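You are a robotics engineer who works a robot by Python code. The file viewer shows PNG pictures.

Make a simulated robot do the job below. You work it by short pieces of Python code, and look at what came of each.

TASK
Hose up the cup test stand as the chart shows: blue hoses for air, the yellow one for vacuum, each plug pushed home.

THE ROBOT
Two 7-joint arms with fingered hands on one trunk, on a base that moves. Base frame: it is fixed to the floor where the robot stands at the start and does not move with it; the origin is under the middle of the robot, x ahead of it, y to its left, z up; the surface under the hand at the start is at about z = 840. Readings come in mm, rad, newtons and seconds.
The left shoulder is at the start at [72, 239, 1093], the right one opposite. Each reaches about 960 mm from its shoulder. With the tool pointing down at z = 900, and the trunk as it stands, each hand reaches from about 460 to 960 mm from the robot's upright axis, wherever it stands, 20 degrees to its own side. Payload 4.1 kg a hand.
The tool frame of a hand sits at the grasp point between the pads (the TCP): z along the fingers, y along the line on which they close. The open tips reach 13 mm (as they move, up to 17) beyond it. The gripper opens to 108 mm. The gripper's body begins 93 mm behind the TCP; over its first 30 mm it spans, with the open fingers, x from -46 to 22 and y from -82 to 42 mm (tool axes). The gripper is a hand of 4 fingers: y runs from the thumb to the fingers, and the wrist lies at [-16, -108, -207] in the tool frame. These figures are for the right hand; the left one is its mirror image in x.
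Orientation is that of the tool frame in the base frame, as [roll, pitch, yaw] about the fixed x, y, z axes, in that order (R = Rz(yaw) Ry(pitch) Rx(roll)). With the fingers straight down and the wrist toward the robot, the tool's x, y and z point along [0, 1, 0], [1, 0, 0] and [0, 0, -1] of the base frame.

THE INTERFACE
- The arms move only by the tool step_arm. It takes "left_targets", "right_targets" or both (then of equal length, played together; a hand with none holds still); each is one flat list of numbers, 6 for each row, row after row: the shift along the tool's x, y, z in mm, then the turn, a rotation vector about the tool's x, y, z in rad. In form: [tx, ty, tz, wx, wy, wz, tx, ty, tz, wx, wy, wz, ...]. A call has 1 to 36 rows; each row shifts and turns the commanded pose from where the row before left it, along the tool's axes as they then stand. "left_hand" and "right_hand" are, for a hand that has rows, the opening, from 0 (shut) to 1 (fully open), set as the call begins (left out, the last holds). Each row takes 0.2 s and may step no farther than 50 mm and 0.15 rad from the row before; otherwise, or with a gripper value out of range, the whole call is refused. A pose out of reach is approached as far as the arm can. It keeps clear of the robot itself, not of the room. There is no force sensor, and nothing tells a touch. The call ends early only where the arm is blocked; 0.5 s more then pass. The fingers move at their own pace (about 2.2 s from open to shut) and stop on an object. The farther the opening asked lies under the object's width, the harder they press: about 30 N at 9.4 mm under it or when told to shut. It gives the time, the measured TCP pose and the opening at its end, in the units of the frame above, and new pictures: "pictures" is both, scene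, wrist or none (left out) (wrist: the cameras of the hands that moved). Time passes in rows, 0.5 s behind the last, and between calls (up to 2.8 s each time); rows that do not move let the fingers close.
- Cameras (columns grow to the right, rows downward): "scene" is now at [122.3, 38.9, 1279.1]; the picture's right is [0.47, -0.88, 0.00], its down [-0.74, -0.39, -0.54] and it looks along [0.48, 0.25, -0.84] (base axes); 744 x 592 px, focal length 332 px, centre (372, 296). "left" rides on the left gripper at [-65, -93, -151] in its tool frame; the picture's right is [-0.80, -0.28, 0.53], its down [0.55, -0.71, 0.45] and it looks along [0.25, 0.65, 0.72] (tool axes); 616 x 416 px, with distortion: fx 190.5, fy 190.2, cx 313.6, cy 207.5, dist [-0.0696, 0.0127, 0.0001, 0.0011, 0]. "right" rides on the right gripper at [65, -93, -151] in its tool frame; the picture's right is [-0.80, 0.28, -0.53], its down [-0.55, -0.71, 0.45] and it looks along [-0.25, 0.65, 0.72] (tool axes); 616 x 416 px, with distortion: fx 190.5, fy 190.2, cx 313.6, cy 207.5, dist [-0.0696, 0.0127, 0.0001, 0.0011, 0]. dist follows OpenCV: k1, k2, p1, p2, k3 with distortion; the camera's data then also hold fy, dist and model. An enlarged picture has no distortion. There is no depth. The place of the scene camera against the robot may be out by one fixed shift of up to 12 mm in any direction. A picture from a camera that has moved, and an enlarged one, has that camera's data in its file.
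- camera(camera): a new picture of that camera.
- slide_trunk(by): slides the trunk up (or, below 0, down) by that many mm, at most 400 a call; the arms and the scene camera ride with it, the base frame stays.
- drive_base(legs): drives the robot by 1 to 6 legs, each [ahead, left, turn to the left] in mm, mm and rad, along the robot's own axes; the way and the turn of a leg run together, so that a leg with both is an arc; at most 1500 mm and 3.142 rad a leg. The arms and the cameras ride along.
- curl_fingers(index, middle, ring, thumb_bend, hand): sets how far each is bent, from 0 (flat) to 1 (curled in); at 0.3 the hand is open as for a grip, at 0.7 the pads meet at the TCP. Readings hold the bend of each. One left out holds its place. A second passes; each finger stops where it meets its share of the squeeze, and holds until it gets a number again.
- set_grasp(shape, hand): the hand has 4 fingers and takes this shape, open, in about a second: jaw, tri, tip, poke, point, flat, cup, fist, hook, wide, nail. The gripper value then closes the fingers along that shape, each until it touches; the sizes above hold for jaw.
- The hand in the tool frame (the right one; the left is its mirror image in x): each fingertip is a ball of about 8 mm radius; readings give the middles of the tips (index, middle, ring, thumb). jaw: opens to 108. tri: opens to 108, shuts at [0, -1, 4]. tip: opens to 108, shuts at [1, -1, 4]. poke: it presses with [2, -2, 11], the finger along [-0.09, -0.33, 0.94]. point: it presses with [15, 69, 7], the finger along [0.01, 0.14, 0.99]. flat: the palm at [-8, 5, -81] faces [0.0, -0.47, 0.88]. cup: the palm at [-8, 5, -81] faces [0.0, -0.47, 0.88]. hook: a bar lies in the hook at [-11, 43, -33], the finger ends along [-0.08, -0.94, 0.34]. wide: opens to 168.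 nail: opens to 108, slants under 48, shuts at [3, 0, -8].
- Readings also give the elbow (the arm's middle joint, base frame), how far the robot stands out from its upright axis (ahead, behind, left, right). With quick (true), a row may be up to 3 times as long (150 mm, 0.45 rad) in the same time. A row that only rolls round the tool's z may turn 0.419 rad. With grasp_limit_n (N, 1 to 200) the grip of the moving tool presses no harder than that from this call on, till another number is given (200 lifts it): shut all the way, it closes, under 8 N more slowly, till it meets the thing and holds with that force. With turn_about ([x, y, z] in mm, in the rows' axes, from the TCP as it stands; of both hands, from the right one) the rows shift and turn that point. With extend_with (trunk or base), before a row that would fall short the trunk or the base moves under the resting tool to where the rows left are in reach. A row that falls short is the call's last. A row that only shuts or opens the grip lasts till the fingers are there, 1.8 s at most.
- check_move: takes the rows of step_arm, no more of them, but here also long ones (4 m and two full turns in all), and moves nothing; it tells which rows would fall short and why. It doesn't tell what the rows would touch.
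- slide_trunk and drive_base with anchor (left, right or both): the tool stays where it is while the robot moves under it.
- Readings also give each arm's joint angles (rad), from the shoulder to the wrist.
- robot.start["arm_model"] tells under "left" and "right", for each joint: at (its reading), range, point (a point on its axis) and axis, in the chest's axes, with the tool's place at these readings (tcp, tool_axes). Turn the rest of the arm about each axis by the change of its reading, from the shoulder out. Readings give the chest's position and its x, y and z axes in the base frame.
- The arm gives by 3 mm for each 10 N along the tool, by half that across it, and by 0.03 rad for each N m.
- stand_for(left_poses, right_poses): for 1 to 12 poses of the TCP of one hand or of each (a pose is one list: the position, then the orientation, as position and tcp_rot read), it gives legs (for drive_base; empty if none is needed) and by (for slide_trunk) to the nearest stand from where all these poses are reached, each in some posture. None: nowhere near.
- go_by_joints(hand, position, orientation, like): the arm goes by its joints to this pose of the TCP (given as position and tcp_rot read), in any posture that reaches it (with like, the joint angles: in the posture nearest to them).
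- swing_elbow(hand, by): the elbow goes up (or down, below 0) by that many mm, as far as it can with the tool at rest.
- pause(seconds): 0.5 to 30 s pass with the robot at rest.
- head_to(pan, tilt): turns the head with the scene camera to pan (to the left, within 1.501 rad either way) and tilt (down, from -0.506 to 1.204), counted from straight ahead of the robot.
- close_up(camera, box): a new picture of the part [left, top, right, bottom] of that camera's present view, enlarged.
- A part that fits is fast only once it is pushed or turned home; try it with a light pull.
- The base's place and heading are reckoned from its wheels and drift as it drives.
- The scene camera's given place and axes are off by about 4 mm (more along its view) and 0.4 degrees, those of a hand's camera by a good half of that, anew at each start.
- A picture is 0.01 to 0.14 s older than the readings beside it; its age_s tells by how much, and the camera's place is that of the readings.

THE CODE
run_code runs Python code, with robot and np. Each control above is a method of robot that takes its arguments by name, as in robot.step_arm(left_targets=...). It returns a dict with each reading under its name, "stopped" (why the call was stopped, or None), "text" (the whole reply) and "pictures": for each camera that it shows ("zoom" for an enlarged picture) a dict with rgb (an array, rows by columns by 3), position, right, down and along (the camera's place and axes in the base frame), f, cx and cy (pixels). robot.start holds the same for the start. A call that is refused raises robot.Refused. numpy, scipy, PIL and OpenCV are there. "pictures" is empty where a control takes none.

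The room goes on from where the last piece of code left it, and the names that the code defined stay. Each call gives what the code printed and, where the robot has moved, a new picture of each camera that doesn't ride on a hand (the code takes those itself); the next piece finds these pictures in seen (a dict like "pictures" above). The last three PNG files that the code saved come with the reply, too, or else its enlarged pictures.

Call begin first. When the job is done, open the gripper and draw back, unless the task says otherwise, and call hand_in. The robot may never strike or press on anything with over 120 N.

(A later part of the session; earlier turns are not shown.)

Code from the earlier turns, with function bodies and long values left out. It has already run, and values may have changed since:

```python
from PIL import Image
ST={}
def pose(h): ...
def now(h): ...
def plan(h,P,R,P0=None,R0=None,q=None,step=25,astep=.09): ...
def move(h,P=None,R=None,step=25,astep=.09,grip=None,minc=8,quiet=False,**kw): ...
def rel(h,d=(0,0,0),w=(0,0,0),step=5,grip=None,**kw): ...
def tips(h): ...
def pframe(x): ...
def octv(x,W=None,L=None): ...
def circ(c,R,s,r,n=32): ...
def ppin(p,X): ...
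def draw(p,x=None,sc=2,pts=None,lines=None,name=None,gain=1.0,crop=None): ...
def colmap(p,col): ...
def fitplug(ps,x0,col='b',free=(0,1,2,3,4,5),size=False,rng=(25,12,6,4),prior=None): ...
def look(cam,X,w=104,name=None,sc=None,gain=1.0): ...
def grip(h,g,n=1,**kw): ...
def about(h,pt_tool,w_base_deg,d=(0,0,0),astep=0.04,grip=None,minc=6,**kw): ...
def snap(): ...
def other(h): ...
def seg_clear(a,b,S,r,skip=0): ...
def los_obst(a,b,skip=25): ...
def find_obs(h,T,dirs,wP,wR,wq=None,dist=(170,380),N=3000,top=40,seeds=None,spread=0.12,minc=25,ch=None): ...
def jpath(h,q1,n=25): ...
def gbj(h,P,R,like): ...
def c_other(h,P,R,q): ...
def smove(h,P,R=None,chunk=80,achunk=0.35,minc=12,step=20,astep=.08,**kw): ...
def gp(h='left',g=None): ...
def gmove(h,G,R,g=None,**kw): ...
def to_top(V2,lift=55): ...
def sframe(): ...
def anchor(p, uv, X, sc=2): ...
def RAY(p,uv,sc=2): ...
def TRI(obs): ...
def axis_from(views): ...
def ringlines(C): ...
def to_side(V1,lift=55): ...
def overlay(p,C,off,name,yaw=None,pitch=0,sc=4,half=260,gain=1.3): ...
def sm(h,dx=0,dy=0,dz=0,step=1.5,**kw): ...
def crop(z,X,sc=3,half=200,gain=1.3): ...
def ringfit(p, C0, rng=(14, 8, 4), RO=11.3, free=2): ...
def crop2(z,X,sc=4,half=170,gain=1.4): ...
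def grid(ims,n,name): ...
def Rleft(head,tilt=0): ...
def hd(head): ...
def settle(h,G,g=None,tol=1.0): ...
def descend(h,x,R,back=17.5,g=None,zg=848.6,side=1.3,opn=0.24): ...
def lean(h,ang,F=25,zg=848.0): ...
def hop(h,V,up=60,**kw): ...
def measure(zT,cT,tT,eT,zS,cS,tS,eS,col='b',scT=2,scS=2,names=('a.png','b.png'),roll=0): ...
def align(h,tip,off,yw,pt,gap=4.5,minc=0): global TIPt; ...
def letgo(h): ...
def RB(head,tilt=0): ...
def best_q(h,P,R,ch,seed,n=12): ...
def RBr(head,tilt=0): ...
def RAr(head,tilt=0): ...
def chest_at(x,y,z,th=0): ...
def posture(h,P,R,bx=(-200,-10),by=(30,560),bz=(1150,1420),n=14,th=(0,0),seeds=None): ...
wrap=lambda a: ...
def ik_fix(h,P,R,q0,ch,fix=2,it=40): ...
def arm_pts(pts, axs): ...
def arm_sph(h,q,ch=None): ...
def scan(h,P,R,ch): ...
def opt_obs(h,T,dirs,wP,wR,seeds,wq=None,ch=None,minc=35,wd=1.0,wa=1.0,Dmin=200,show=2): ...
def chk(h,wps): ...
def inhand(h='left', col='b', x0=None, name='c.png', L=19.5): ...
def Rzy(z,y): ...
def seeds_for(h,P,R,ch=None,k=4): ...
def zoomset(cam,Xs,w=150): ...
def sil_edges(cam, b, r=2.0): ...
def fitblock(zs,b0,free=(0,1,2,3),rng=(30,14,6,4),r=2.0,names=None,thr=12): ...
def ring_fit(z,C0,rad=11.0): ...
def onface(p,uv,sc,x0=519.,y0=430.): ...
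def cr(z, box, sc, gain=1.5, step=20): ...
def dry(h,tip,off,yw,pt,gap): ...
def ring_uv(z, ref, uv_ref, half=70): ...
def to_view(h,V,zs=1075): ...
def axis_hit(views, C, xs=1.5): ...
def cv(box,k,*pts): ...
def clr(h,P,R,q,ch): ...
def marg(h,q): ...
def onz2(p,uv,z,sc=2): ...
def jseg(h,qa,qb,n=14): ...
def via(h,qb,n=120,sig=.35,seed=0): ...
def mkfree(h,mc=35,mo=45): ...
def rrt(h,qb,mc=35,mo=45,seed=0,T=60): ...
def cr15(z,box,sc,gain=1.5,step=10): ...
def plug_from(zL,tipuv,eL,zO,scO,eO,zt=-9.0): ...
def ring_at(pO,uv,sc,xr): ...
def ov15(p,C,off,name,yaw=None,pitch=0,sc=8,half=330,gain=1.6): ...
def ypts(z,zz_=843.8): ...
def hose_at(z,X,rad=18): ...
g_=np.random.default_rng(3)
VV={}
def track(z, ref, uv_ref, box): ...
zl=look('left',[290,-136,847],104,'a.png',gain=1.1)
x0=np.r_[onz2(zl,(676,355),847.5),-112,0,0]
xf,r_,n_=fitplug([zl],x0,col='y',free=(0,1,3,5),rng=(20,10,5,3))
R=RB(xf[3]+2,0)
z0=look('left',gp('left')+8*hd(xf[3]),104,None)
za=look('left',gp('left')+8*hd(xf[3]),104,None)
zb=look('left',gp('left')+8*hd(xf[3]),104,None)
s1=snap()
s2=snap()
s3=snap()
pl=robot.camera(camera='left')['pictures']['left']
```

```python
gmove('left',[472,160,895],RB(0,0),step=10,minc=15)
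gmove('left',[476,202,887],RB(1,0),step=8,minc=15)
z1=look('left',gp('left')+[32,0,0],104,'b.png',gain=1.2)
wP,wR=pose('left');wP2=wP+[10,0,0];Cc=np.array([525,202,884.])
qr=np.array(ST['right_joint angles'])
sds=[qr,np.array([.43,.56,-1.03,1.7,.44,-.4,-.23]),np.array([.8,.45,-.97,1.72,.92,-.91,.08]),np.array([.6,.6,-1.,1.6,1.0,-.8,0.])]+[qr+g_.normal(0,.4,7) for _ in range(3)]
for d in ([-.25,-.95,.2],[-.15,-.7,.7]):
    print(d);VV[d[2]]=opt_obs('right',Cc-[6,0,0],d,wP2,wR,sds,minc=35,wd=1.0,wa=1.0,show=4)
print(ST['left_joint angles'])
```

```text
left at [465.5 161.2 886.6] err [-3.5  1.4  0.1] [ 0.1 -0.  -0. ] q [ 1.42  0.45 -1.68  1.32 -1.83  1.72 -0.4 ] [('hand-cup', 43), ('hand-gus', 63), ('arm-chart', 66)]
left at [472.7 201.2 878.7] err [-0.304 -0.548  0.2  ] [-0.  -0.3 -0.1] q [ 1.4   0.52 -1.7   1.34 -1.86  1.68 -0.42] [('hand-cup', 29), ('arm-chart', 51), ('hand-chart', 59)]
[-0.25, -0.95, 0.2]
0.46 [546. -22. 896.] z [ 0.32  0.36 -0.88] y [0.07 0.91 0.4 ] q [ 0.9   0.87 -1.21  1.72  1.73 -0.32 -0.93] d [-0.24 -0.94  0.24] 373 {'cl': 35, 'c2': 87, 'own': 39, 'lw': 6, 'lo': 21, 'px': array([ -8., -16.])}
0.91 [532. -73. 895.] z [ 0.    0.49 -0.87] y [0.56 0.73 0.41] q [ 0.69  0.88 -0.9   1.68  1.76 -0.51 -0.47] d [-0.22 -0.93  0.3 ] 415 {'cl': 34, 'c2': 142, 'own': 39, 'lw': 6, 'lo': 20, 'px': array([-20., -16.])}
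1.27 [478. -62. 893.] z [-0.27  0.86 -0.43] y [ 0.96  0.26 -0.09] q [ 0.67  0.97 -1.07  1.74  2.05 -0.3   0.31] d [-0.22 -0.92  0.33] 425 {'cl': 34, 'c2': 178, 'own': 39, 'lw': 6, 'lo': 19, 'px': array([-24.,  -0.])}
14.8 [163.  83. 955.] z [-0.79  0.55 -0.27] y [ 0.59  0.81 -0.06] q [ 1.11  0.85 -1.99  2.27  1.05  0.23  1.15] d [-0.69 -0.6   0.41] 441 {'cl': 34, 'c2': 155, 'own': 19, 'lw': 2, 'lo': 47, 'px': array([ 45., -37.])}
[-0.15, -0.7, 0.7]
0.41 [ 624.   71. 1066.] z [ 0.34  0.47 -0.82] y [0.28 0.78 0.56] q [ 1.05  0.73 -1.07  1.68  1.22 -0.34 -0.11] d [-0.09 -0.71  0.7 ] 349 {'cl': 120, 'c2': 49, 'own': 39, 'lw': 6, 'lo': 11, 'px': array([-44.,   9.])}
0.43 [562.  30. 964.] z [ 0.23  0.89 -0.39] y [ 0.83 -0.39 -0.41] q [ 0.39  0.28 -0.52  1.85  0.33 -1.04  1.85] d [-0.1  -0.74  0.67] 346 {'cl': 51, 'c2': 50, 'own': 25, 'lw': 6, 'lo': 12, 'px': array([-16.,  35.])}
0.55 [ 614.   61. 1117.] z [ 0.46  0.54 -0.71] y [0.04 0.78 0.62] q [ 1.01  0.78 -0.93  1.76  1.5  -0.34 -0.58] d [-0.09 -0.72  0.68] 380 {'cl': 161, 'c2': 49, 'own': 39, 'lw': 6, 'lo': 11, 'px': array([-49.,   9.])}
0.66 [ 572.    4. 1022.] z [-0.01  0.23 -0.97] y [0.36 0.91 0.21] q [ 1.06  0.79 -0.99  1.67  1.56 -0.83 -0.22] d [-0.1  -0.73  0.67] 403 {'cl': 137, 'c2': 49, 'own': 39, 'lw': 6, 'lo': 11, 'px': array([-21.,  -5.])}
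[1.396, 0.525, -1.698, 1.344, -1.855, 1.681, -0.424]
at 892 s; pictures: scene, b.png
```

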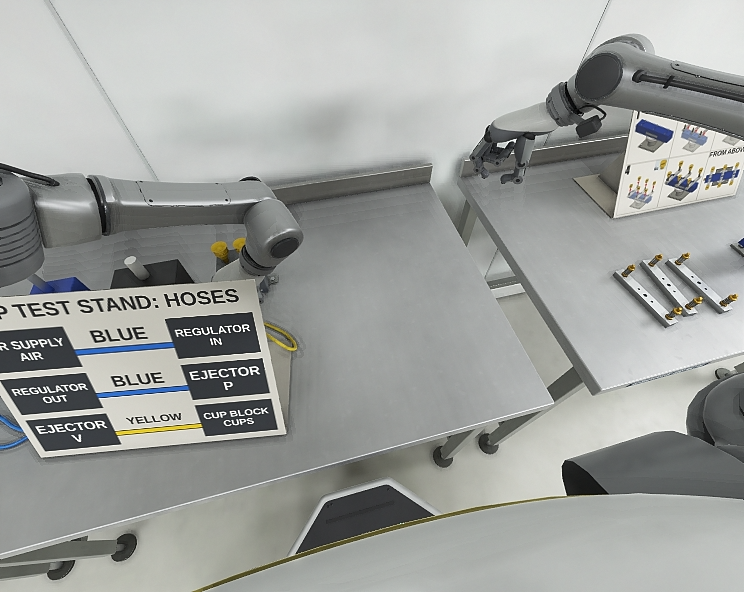

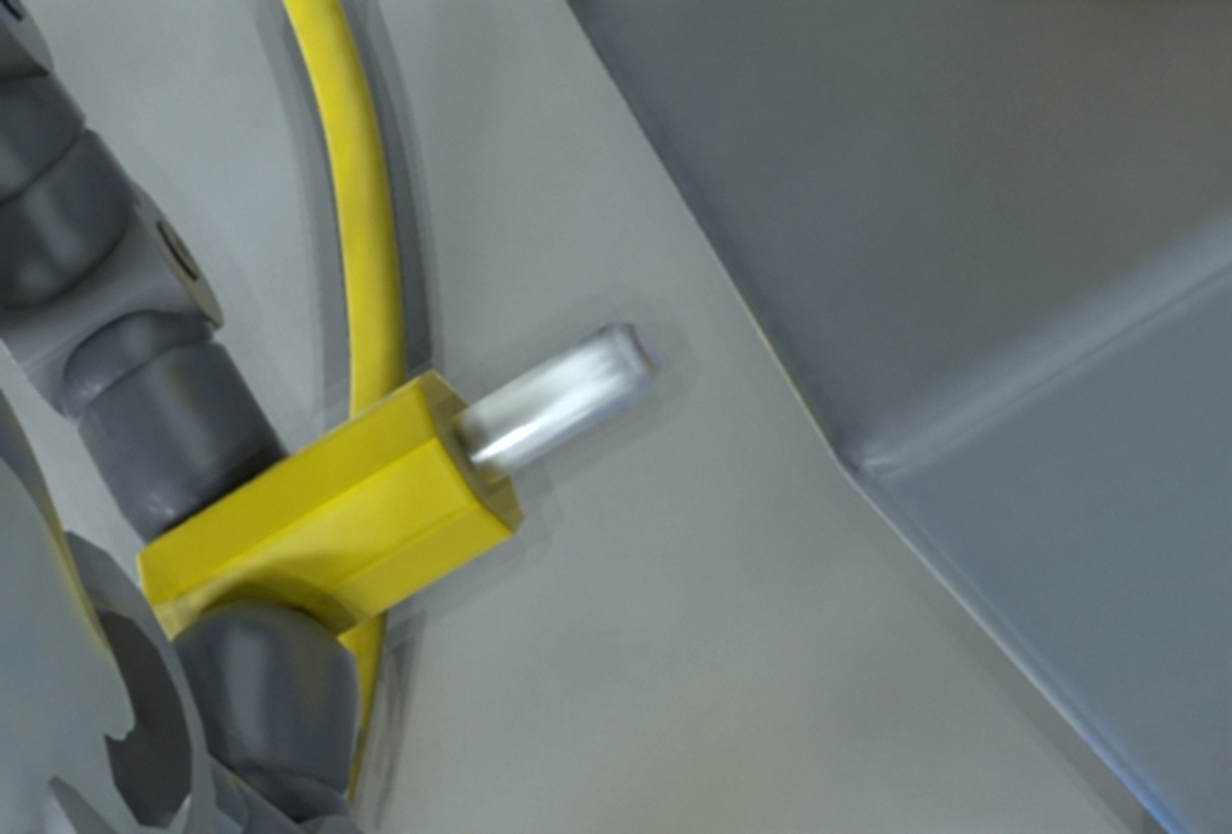

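```python
VH=VV[.7][3];VL=VV[.2][0]
smove('right',[560,-120,1040],VH['R'],minc=30)
smove('right',VH['P'],VH['R'],minc=25)
zT=look('right',Cc-[8,0,0],104,'a.png',gain=1.4);zLa=look('left',gp('left')+[32,0,0],104,None);print(pose('left')[0])
smove('right',[550,-40,960],VL['R'],minc=22)
smove('right',VL['P'],VL['R'],minc=22)
zS=look('right',Cc-[8,0,0],104,'b.png',gain=1.4);zLb=look('left',gp('left')+[32,0,0],104,None);print(pose('left')[0])
grid([draw(z,sc=1,gain=1.2) for z in (zLa,zLb)],2,'c.png')
```

```text
right at [ 560.5 -121.3 1038.5] err [ 0.5 -1.3 -1.5] [ 0.  -0.2 -0.2] q [ 0.97  1.03 -0.87  1.73  1.8  -0.9  -0.46] [('hand-wall', 237), ('hand-cup', 256), ('arm-wall', 258)]
right at [ 570.8    7.4 1021. ] err [-0.78   3.116 -0.838] [-0.1  0.2  0.4] q [ 1.06  0.79 -0.99  1.68  1.56 -0.83 -0.23] [('hand-cup', 134), ('hand-wall', 226), ('hand-chart', 228)]
[472.6 201.2 878.7]
right at [548.6 -40.7 960.4] err [-1.4 -0.7  0.4] [ 0.  -0.   0.4] q [ 0.78  0.9  -0.89  1.83  1.6  -0.57 -0.82] [('hand-cup', 160), ('arm-table', 212), ('hand-chart', 223)]
right at [546.9 -19.4 896.7] err [0.915 2.147 0.345] [0.1 0.2 0. ] q [ 0.72  0.8  -0.93  1.74  1.55 -0.52 -0.88] [('hand-cup', 127), ('arm-table', 147), ('hand-chart', 231)]
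[472.8 201.4 878.6]
at 904 s; pictures: scene, a.png, b.png, c.png
```

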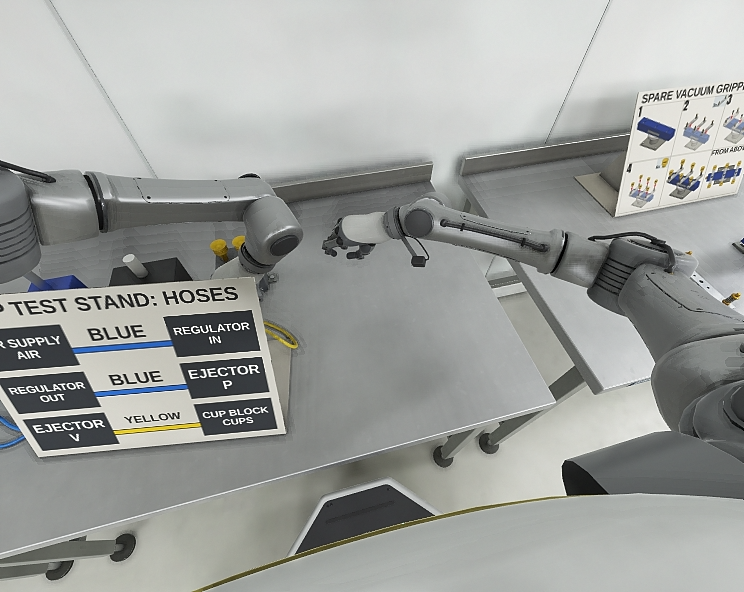

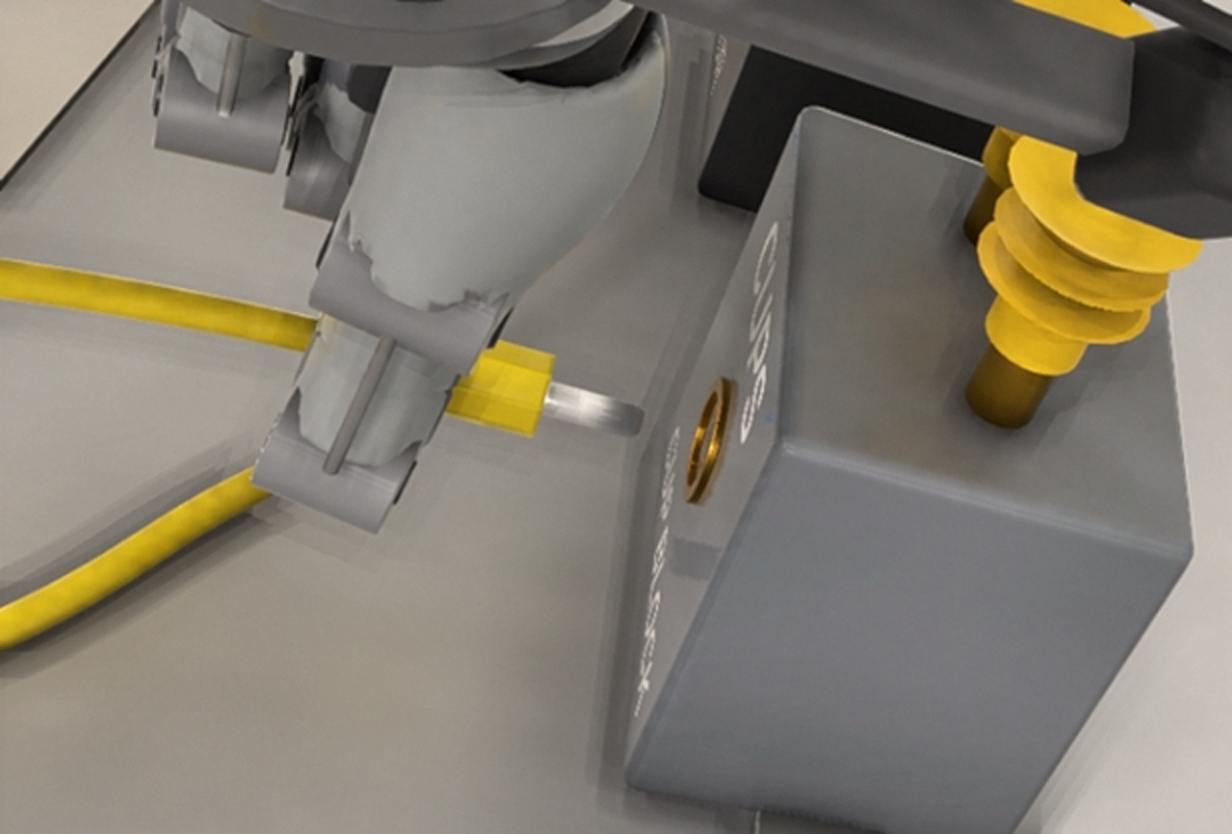

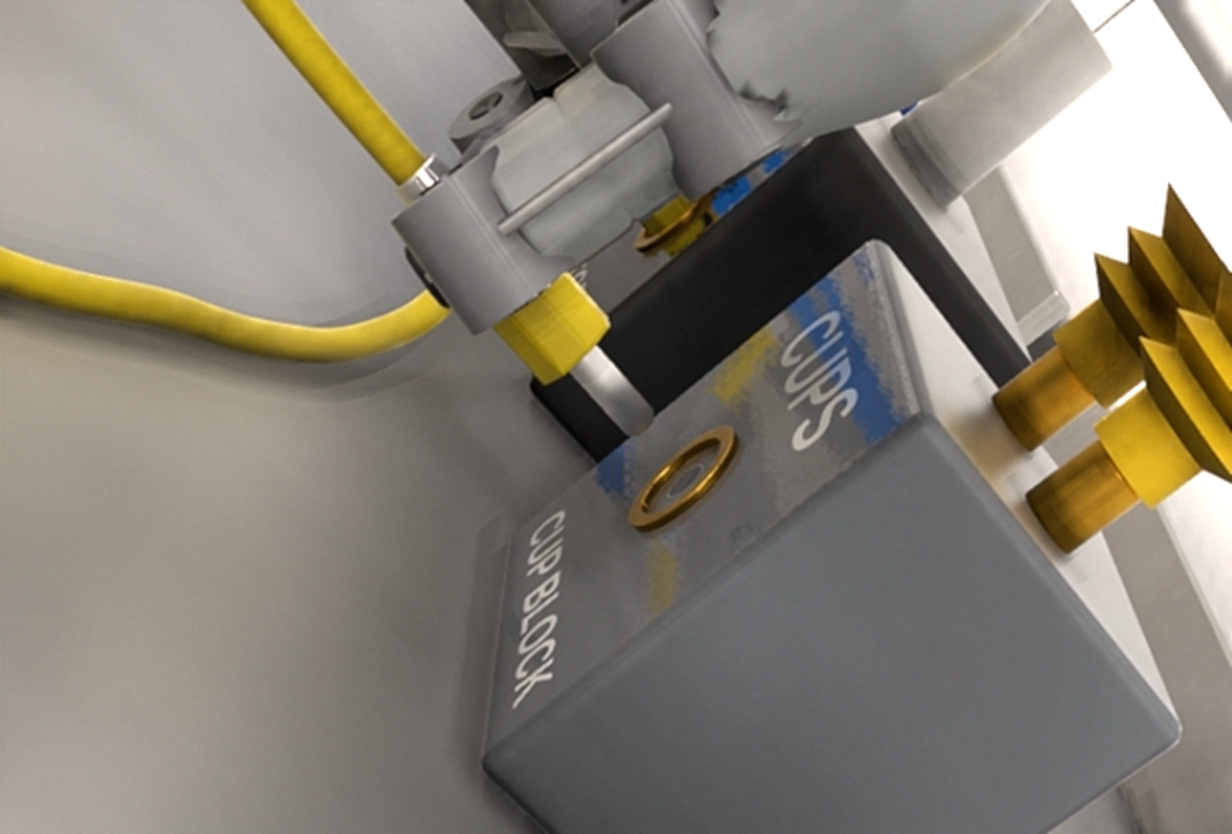

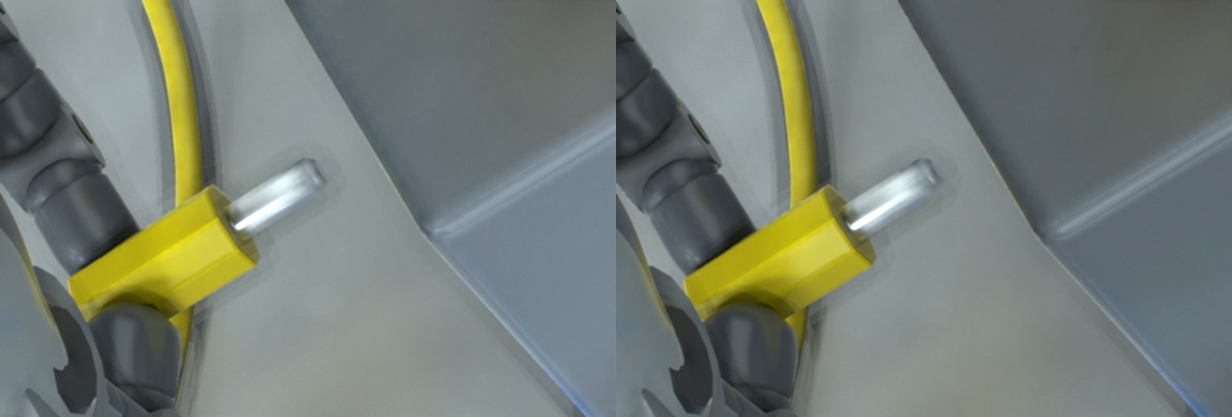

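```python
Image.fromarray(cr(zT,[480,330,780,520],8,1.6)).save('a.png')
Image.fromarray(cr(zS,[520,310,770,550],8,1.6)).save('b.png')
```

```text
at 904 s; pictures: a.png, b.png
```

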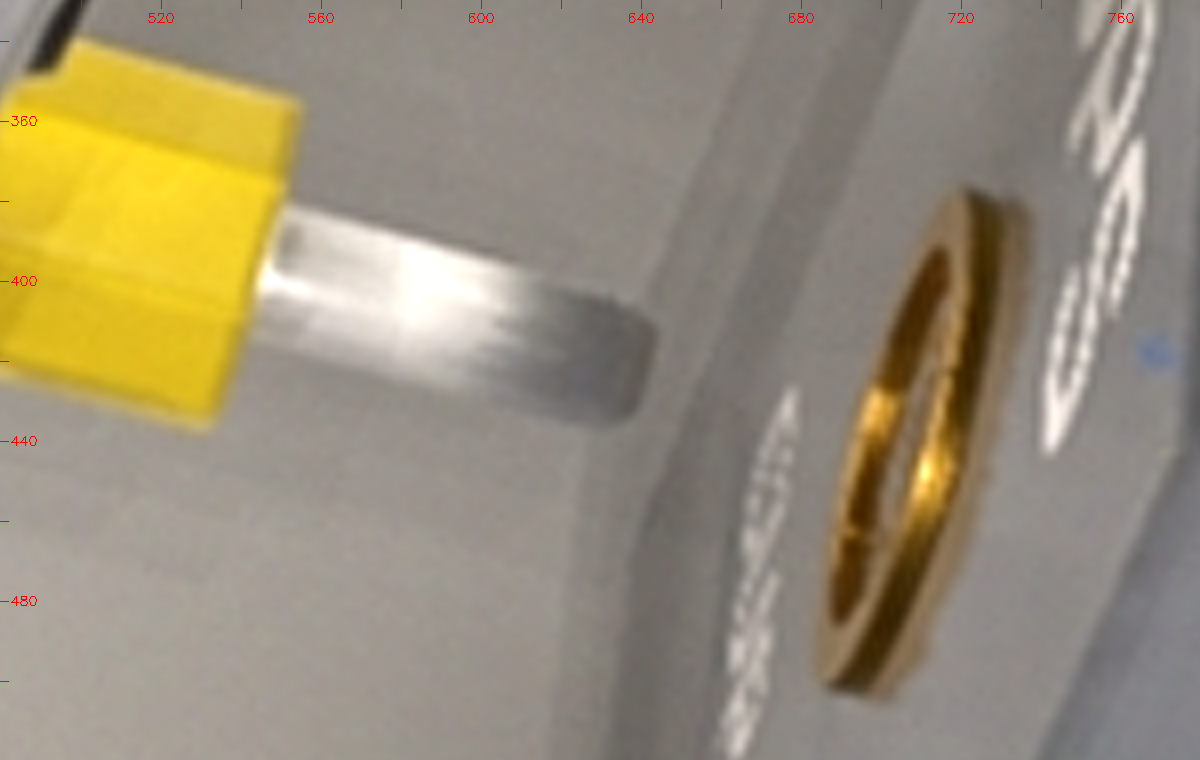

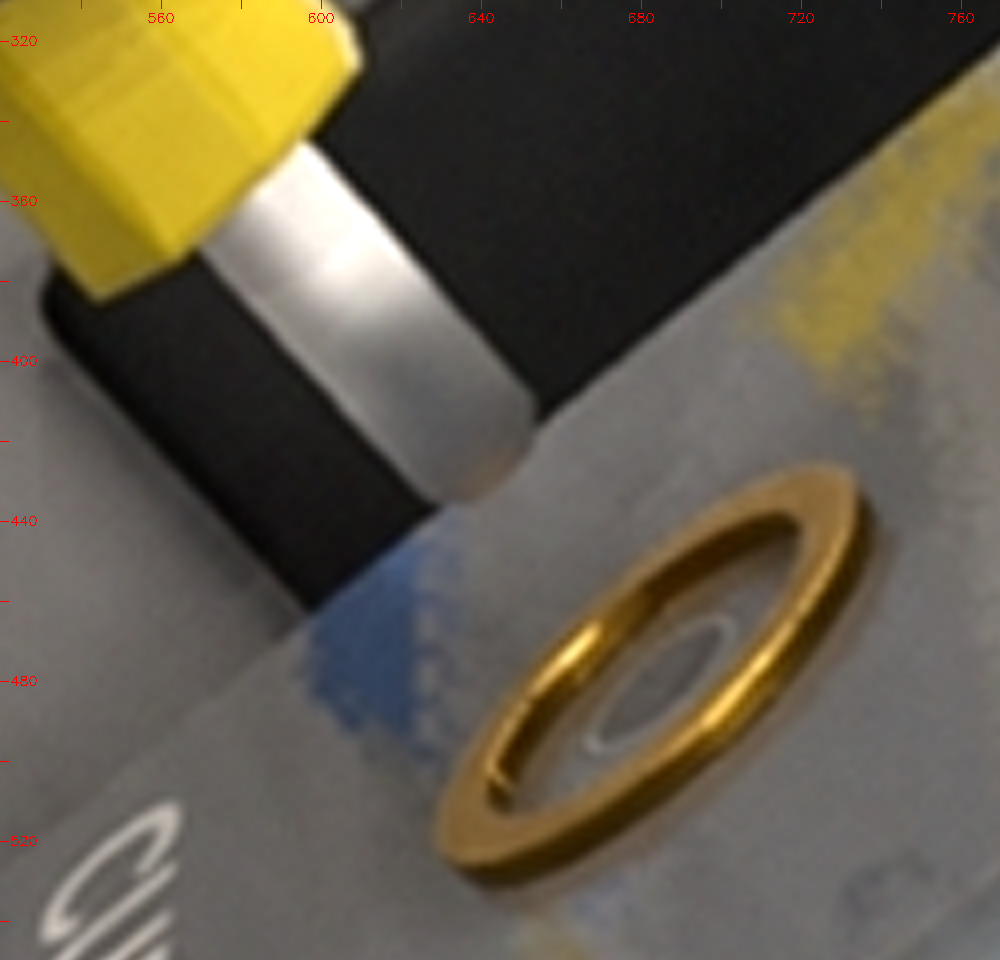

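```python
bT=[480,330];bS=[520,310]
eT=[cv(bT,4,(290,203),(615,298)),cv(bT,4,(250,338),(590,430))]
eS=[cv(bS,4,(312,138),(535,395)),cv(bS,4,(198,255),(425,495))]
C,tip,off,yw,pt,x,pT,pS=measure(zT,(702.5,438.9),(641.5,423),eT,zS,(680.9,475.6),(645.5,427.8),eS,names=None)
eL=[[(288,455),(432,370)],[(340,633),(514,534)]]
tipL,d,yw2,pt2=plug_from(z1,(645,348),eL,zS,2,eS)
print(axis_from([(z1,2,[[(468,405),(612,324)],[(510,475),(645,385)]]),(zS,2,eS)]))
```

```text
ring [528.314 200.767 885.935] [0.0, 0.0] tip off [-10.282  -1.729   1.365] [0.2, 0.2] yaw -1.1 pitch 1.2
yaw -2.8 pitch 1.7 tip [513.  202.9 890.2] from grip 37.2 miss [0.1 3.  2. ]
(array([ 1.   , -0.014,  0.02 ]), np.float64(-0.8177468380910999), np.float64(1.1687109522110986))
at 904 s; pictures: none, as the robot has not moved
```

```python
align('left',tipL,off,-1.2,1.0,gap=2.0,minc=0);grip('left',0.0,2)
zS2=look('right',Cc-[4,0,0],104,None)
smove('right',[550,-40,960],VL['R'],minc=22);smove('right',VH['P'],VH['R'],minc=25)
zT2=look('right',Cc-[4,0,0],104,None)
Image.fromarray(cr(zT2,[480,330,780,520],8,1.6)).save('a.png')
Image.fromarray(cr(zS2,[520,310,770,550],8,1.6)).save('b.png')
```

```text
tip [521.932 204.59  889.556] [('hand-cup', 17), ('arm-chart', 65), ('hand-ej', 71)]
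left gap 8.8 [-4.3, 12.8, -8.7] [-2.2, -10.8, -9.2] [481.5 201.5 878.8]
right at [551.6 -42.3 960.1] err [ 1.6 -2.3  0.1] [-0.2 -0.1 -0.1] q [ 0.78  0.9  -0.9   1.82  1.58 -0.56 -0.8 ] [('hand-cup', 161), ('arm-table', 213), ('hand-chart', 227)]
right at [ 571.     3.1 1023.4] err [-0.58  -1.184  1.562] [ 0.  -0.2  0.4] q [ 1.05  0.8  -0.96  1.7   1.56 -0.85 -0.22] [('hand-cup', 139), ('hand-wall', 226), ('hand-chart', 231)]
at 909 s; pictures: scene, a.png, b.png
```

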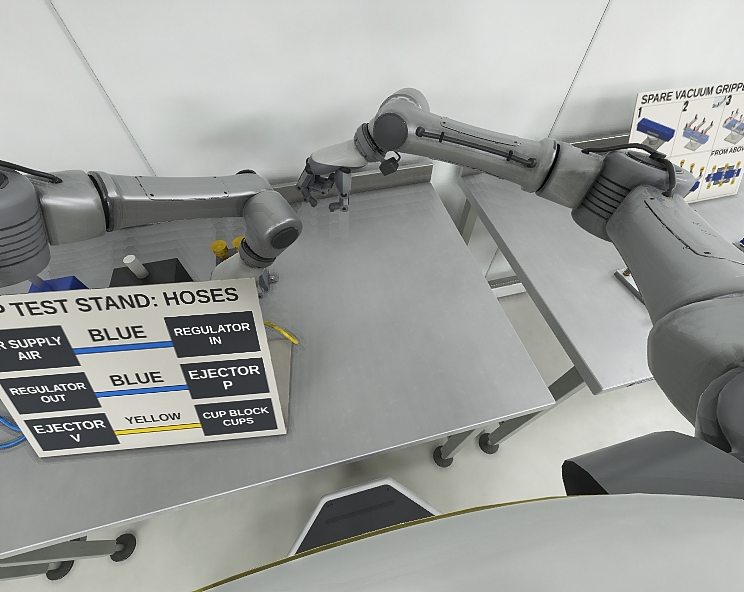

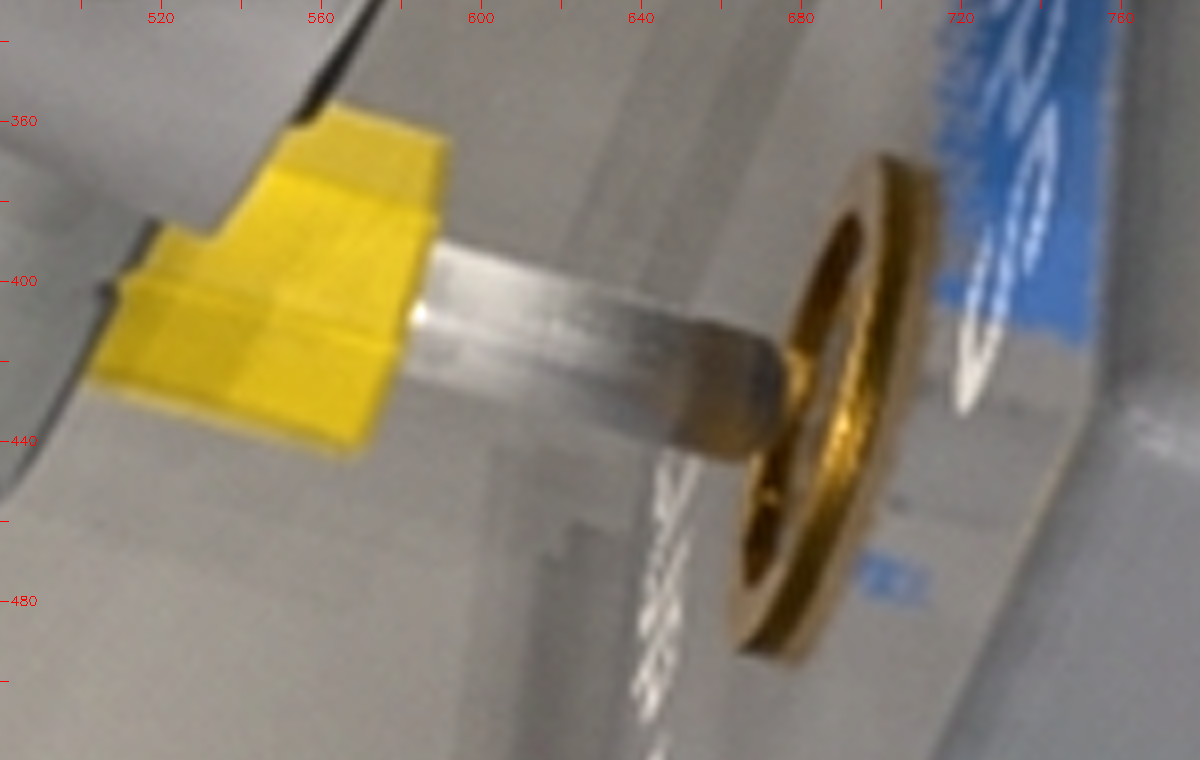

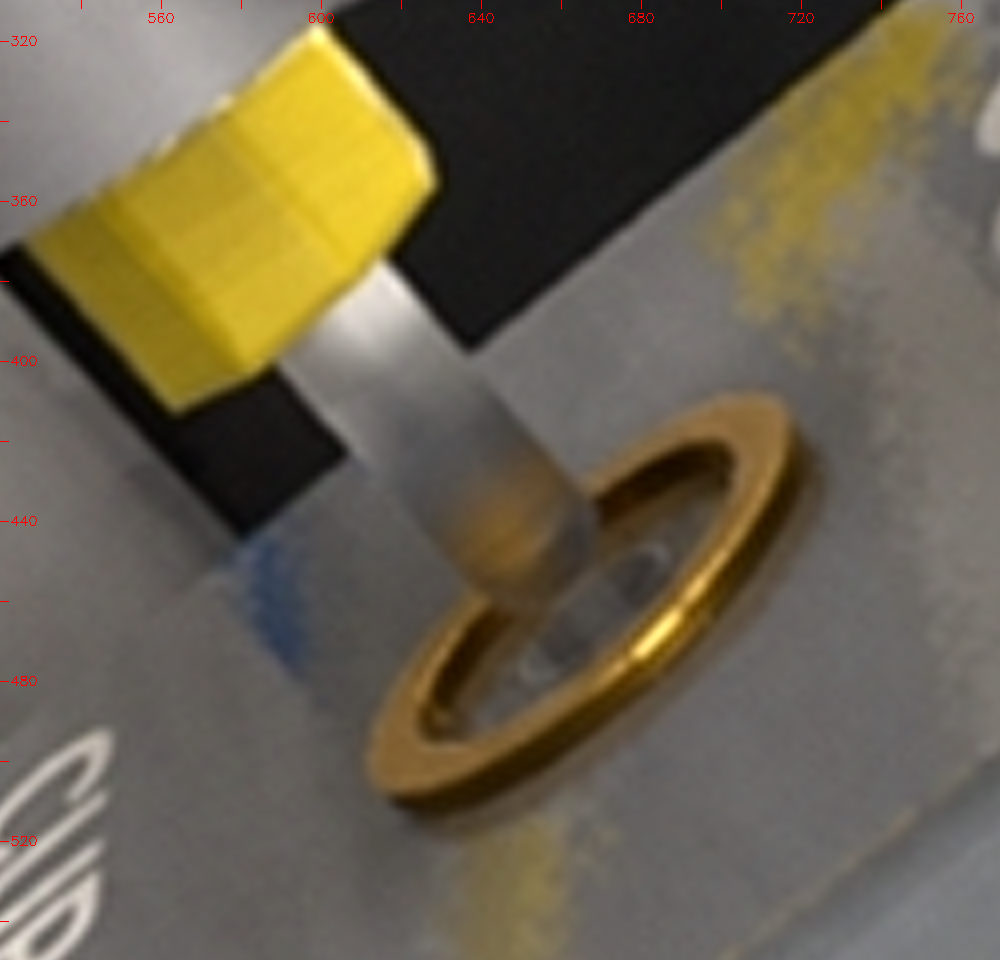

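```python
eT=[cv(bT,4,(440,238),(745,330)),cv(bT,4,(402,370),(725,462))]
eS=[cv(bS,4,(390,258),(598,508)),cv(bS,4,(276,370),(497,610))]
C2,e=TRI([(zT2,(680.6,430.3),2),(zS2,(663.4,457.5),2)]);print(C2,e)
pT2=anchor(zT2,(680.6,430.3),C2);pS2=anchor(zS2,(663.4,457.5),C2)
yz,yw,pt=axis_hit([(pT2,2,eT),(pS2,2,eS)],C2,xs=-1.0)
```

```text
[528.671 201.871 885.568] [0.0, 0.0]
axis meets the face at y,z [-1.27  0.36] yaw -0.2 pitch -0.1 normals [[-0.68, -0.74], [-0.25, -0.97]] res [ 0.6  -0.03]
at 909 s; pictures: none, as the robot has not moved
```

```python
sm('left',dx=0.5,dy=1.2,dz=-0.3,step=0.7)
zT3=look('right',Cc-[4,0,0],104,None)
sm('left',dx=6.5)
zT4=look('right',Cc-[4,0,0],104,None)
Image.fromarray(np.vstack([cr(zT3,[480,330,780,520],6,1.6),cr(zT4,[480,330,780,520],6,1.6)])).save('a.png')
```

```text
tip [522.1 207.  889.1] gap 8.9 [-4.3, 12.8, -8.7] [-2.2, -10.8, -9.2]
tip [524.8 206.6 888.2] gap 9.0 [-2.9, 12.1, -8.6] [-2.2, -10.8, -9.2]
at 912 s; pictures: scene, a.png
```

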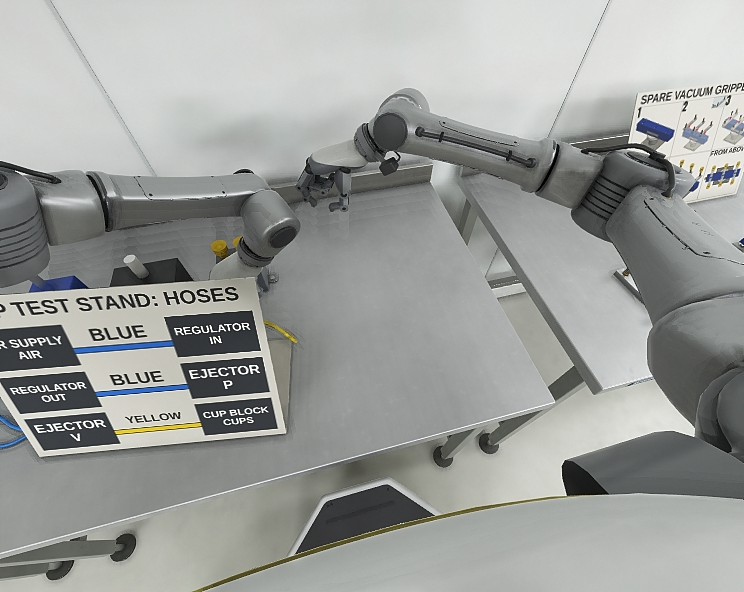

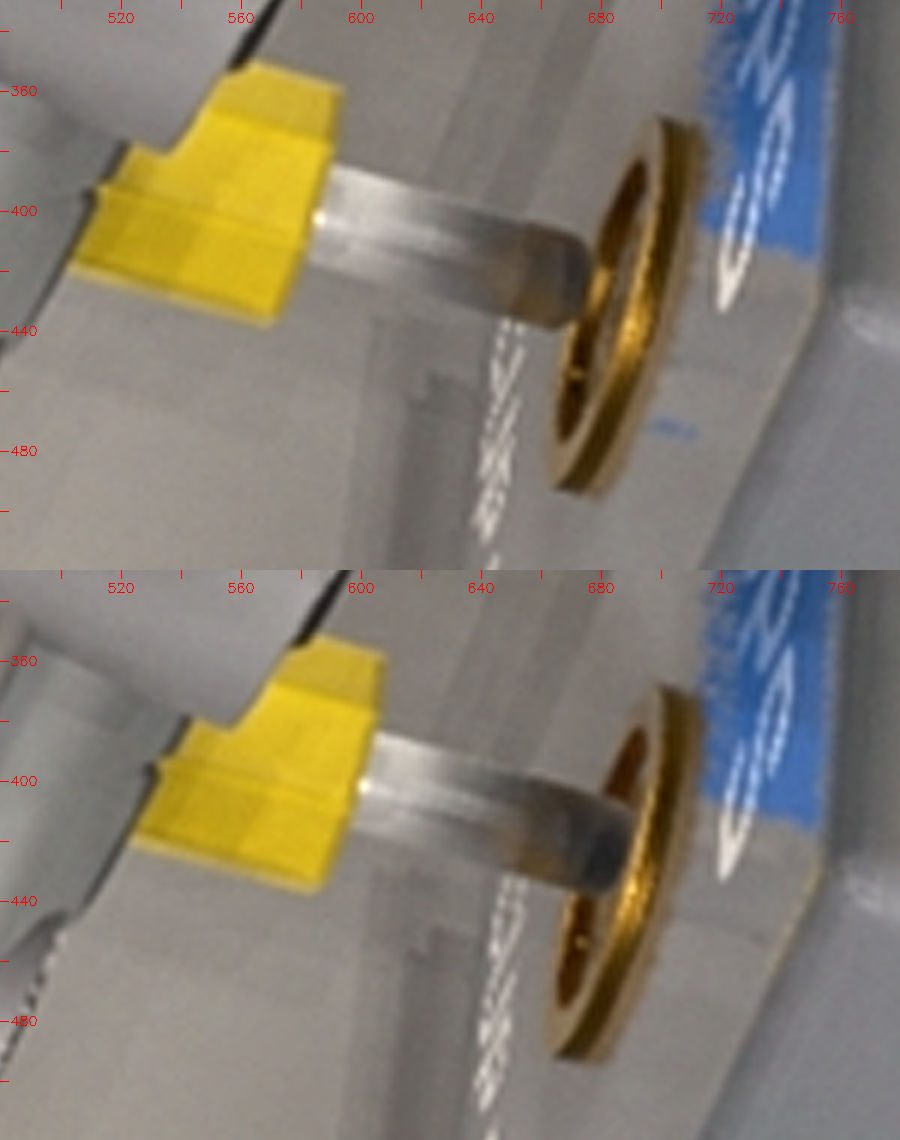

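```python
sm('left',dx=-6.5)
zT5=look('right',Cc-[4,0,0],104,None)
smove('right',[550,-40,960],VL['R'],minc=22);smove('right',VL['P'],VL['R'],minc=22)
zS5=look('right',Cc-[4,0,0],104,None)
Image.fromarray(cr(zT5,[480,330,780,520],8,1.6)).save('a.png')
Image.fromarray(cr(zS5,[520,310,770,550],8,1.6)).save('b.png')
```

```text
tip [521.7 206.7 887. ] gap 8.9 [-4.0, 11.2, -7.4] [-2.2, -10.8, -9.2]
right at [550.1 -40.5 959.4] err [ 0.1 -0.5 -0.6] [-0.  -0.3  0.1] q [ 0.78  0.9  -0.9   1.83  1.58 -0.56 -0.8 ] [('hand-cup', 159), ('arm-table', 212), ('hand-chart', 225)]
right at [545.2 -18.4 897.7] err [-0.785  3.147  1.345] [-0.1 -0.1  0.1] q [ 0.73  0.8  -0.94  1.74  1.54 -0.51 -0.88] [('hand-cup', 126), ('arm-table', 148), ('hand-chart', 229)]
at 917 s; pictures: scene, a.png, b.png
```

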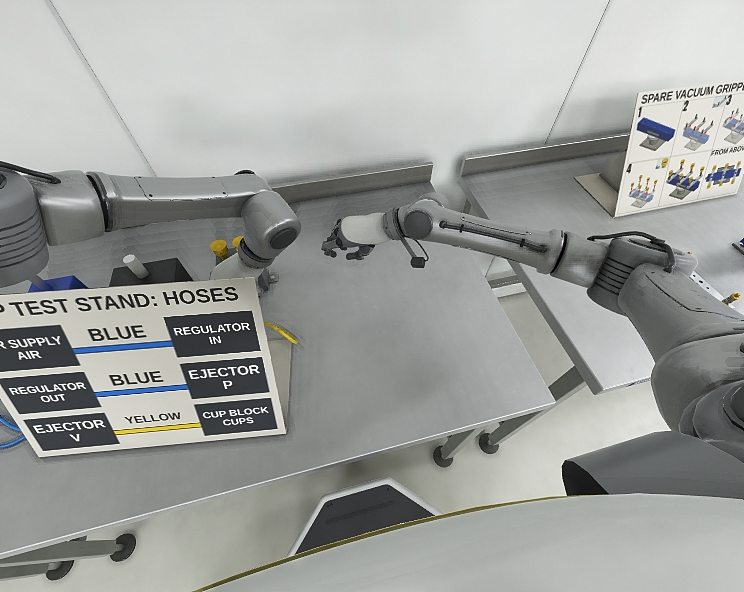

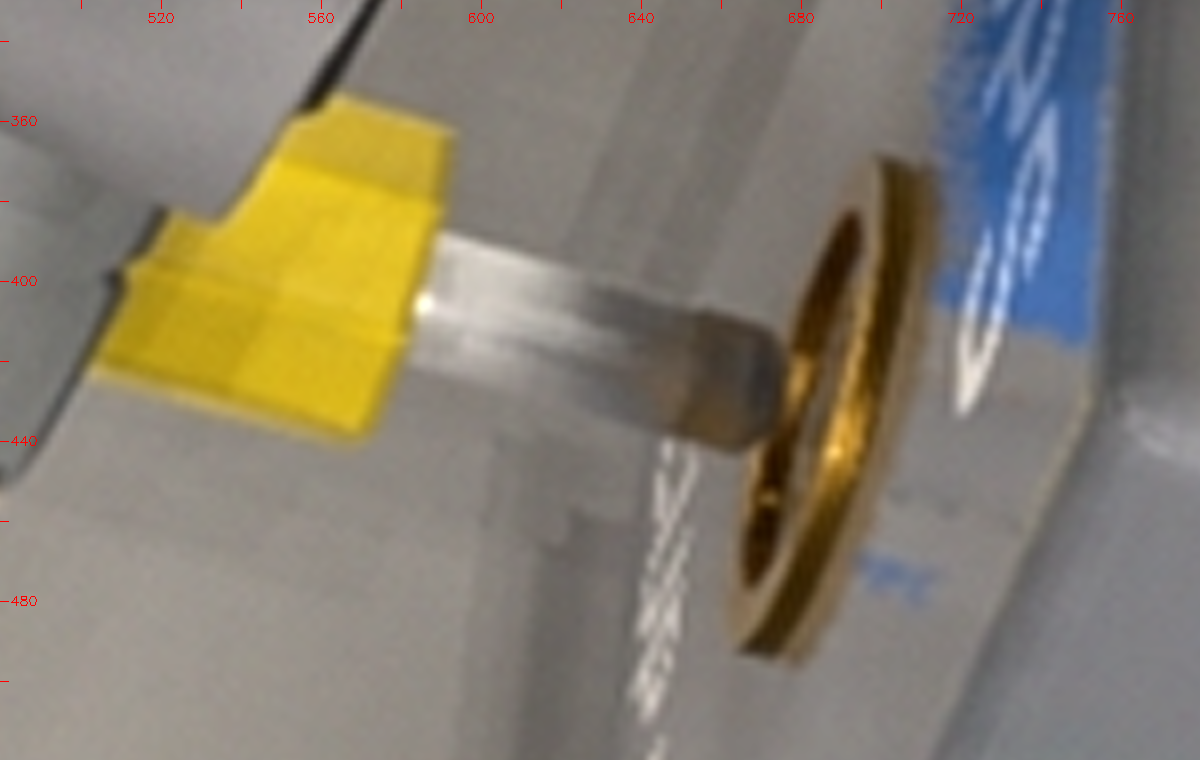

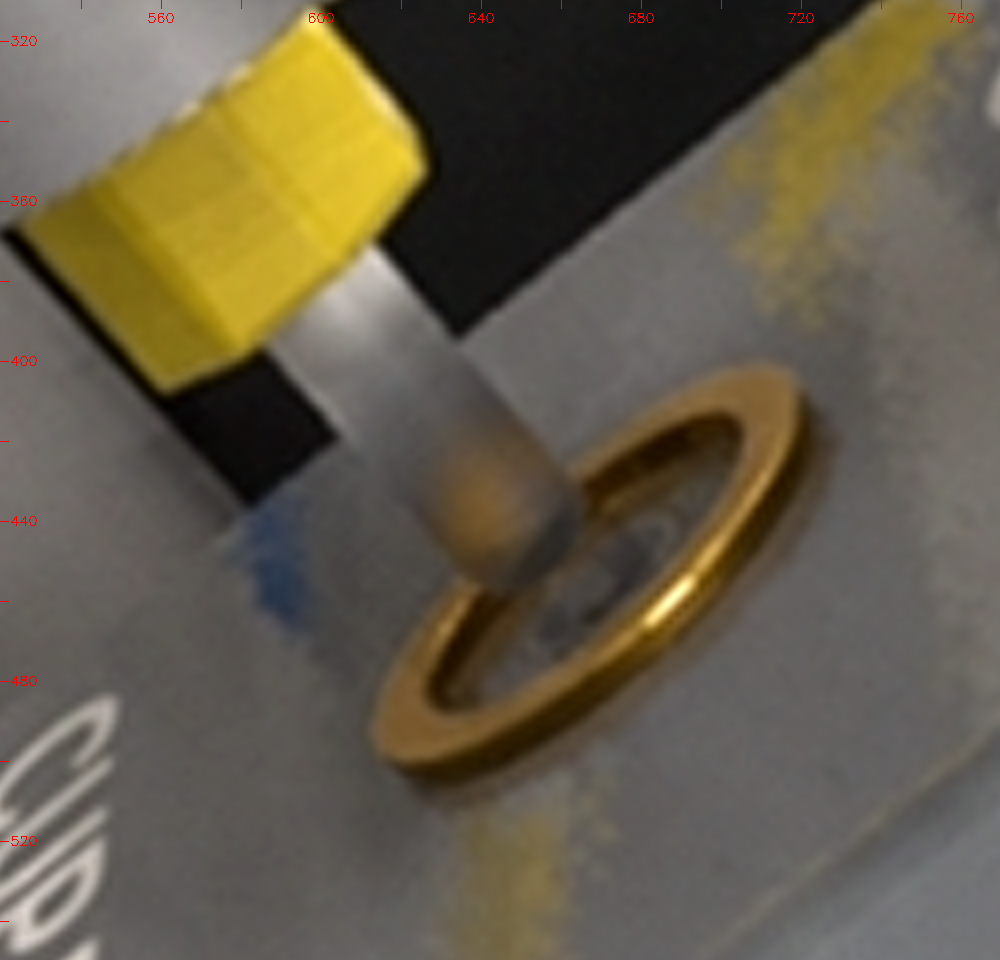

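```python
eT=[cv(bT,4,(443,228),(745,320)),cv(bT,4,(404,358),(725,453))]
eS=[cv(bS,4,(378,245),(582,495)),cv(bS,4,(266,352),(485,592))]
C2,e=TRI([(zT5,(680.4,430.3),2),(zS5,(665.9,450.1),2)]);print(C2,e)
pT5=anchor(zT5,(680.4,430.3),C2);pS5=anchor(zS5,(665.9,450.1),C2)
yz,yw,pt=axis_hit([(pT5,2,eT),(pS5,2,eS)],C2,xs=-1.0)
zL5=look('left',gp('left')+[32,0,0],104,'b.png',gain=1.2)
```

```text
[528.011 200.454 886.951] [0.4, 0.4]
axis meets the face at y,z [ 1.29 -1.46] yaw -0.6 pitch -0.1 normals [[-0.68, -0.74], [-0.25, -0.97]] res [0.2  1.09]
at 917 s; pictures: b.png
```

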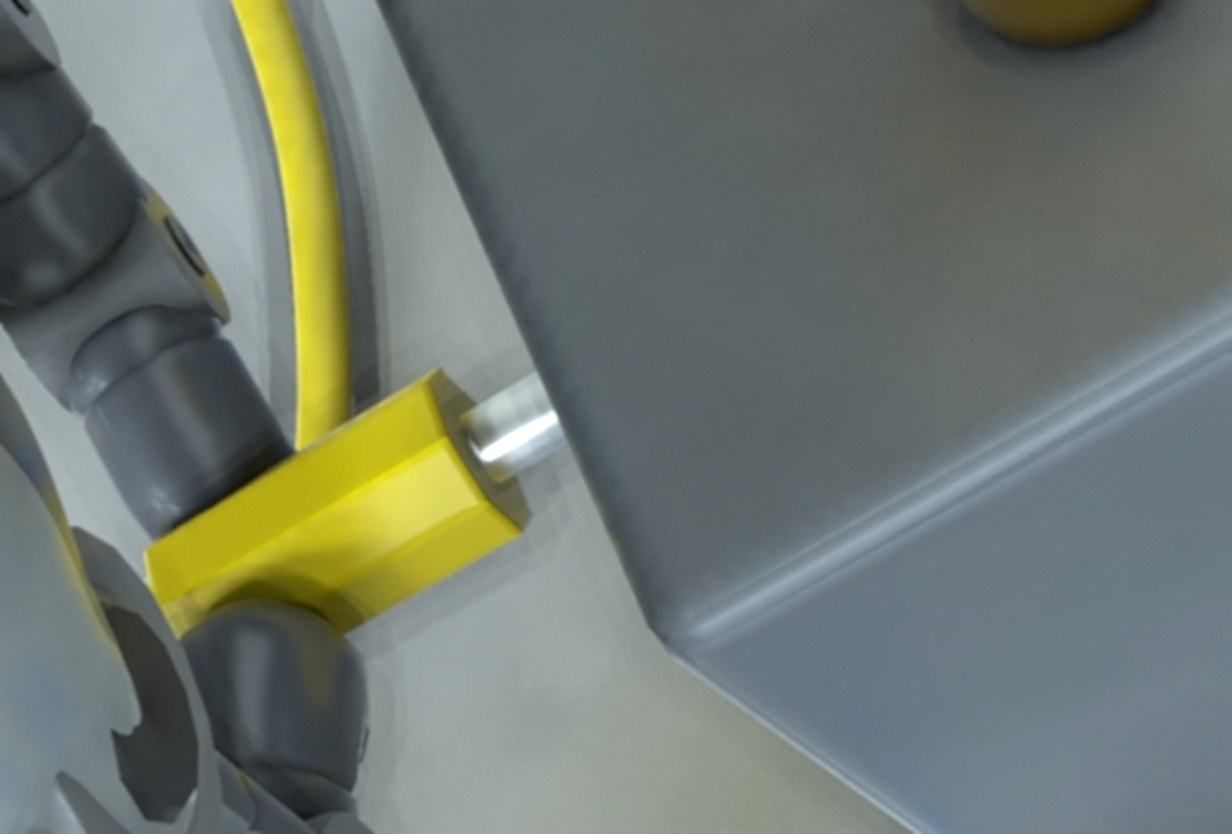

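```python
sm('left',dx=1.2,dy=-1.3,dz=0.6,step=0.7)
zS6=look('right',Cc-[4,0,0],104,None)
zL6=look('left',gp('left')+[32,0,0],104,None)
uv,mx=track(zS6,zS5,(665.9,450.1),(470,500,640,780));print(uv,mx)
pS6=anchor(zS6,uv,C2);overlay(pS6,C2,[-0.5,0,0],'a.png',sc=7,half=300,gain=1.5)
def rel_left(z,ref,bplug,bblock):
    a,_=track(z,ref,(0,0),bplug);b,_=track(z,ref,(0,0),bblock);print('plug',a,'block',b,'block rel',np.array(b)-a)
rel_left(zL6,zL5,(300,370,500,620),(620,560,760,720))
```

```text
tip [523.8 205.7 888.7] gap 8.6 [-4.0, 11.2, -7.4] [-2.2, -10.8, -9.2]
(664.9000000000001, 451.1) 0.98
plug (-13, -15) block (-31, 5) block rel [-18  20]
at 918 s; pictures: scene, a.png
```

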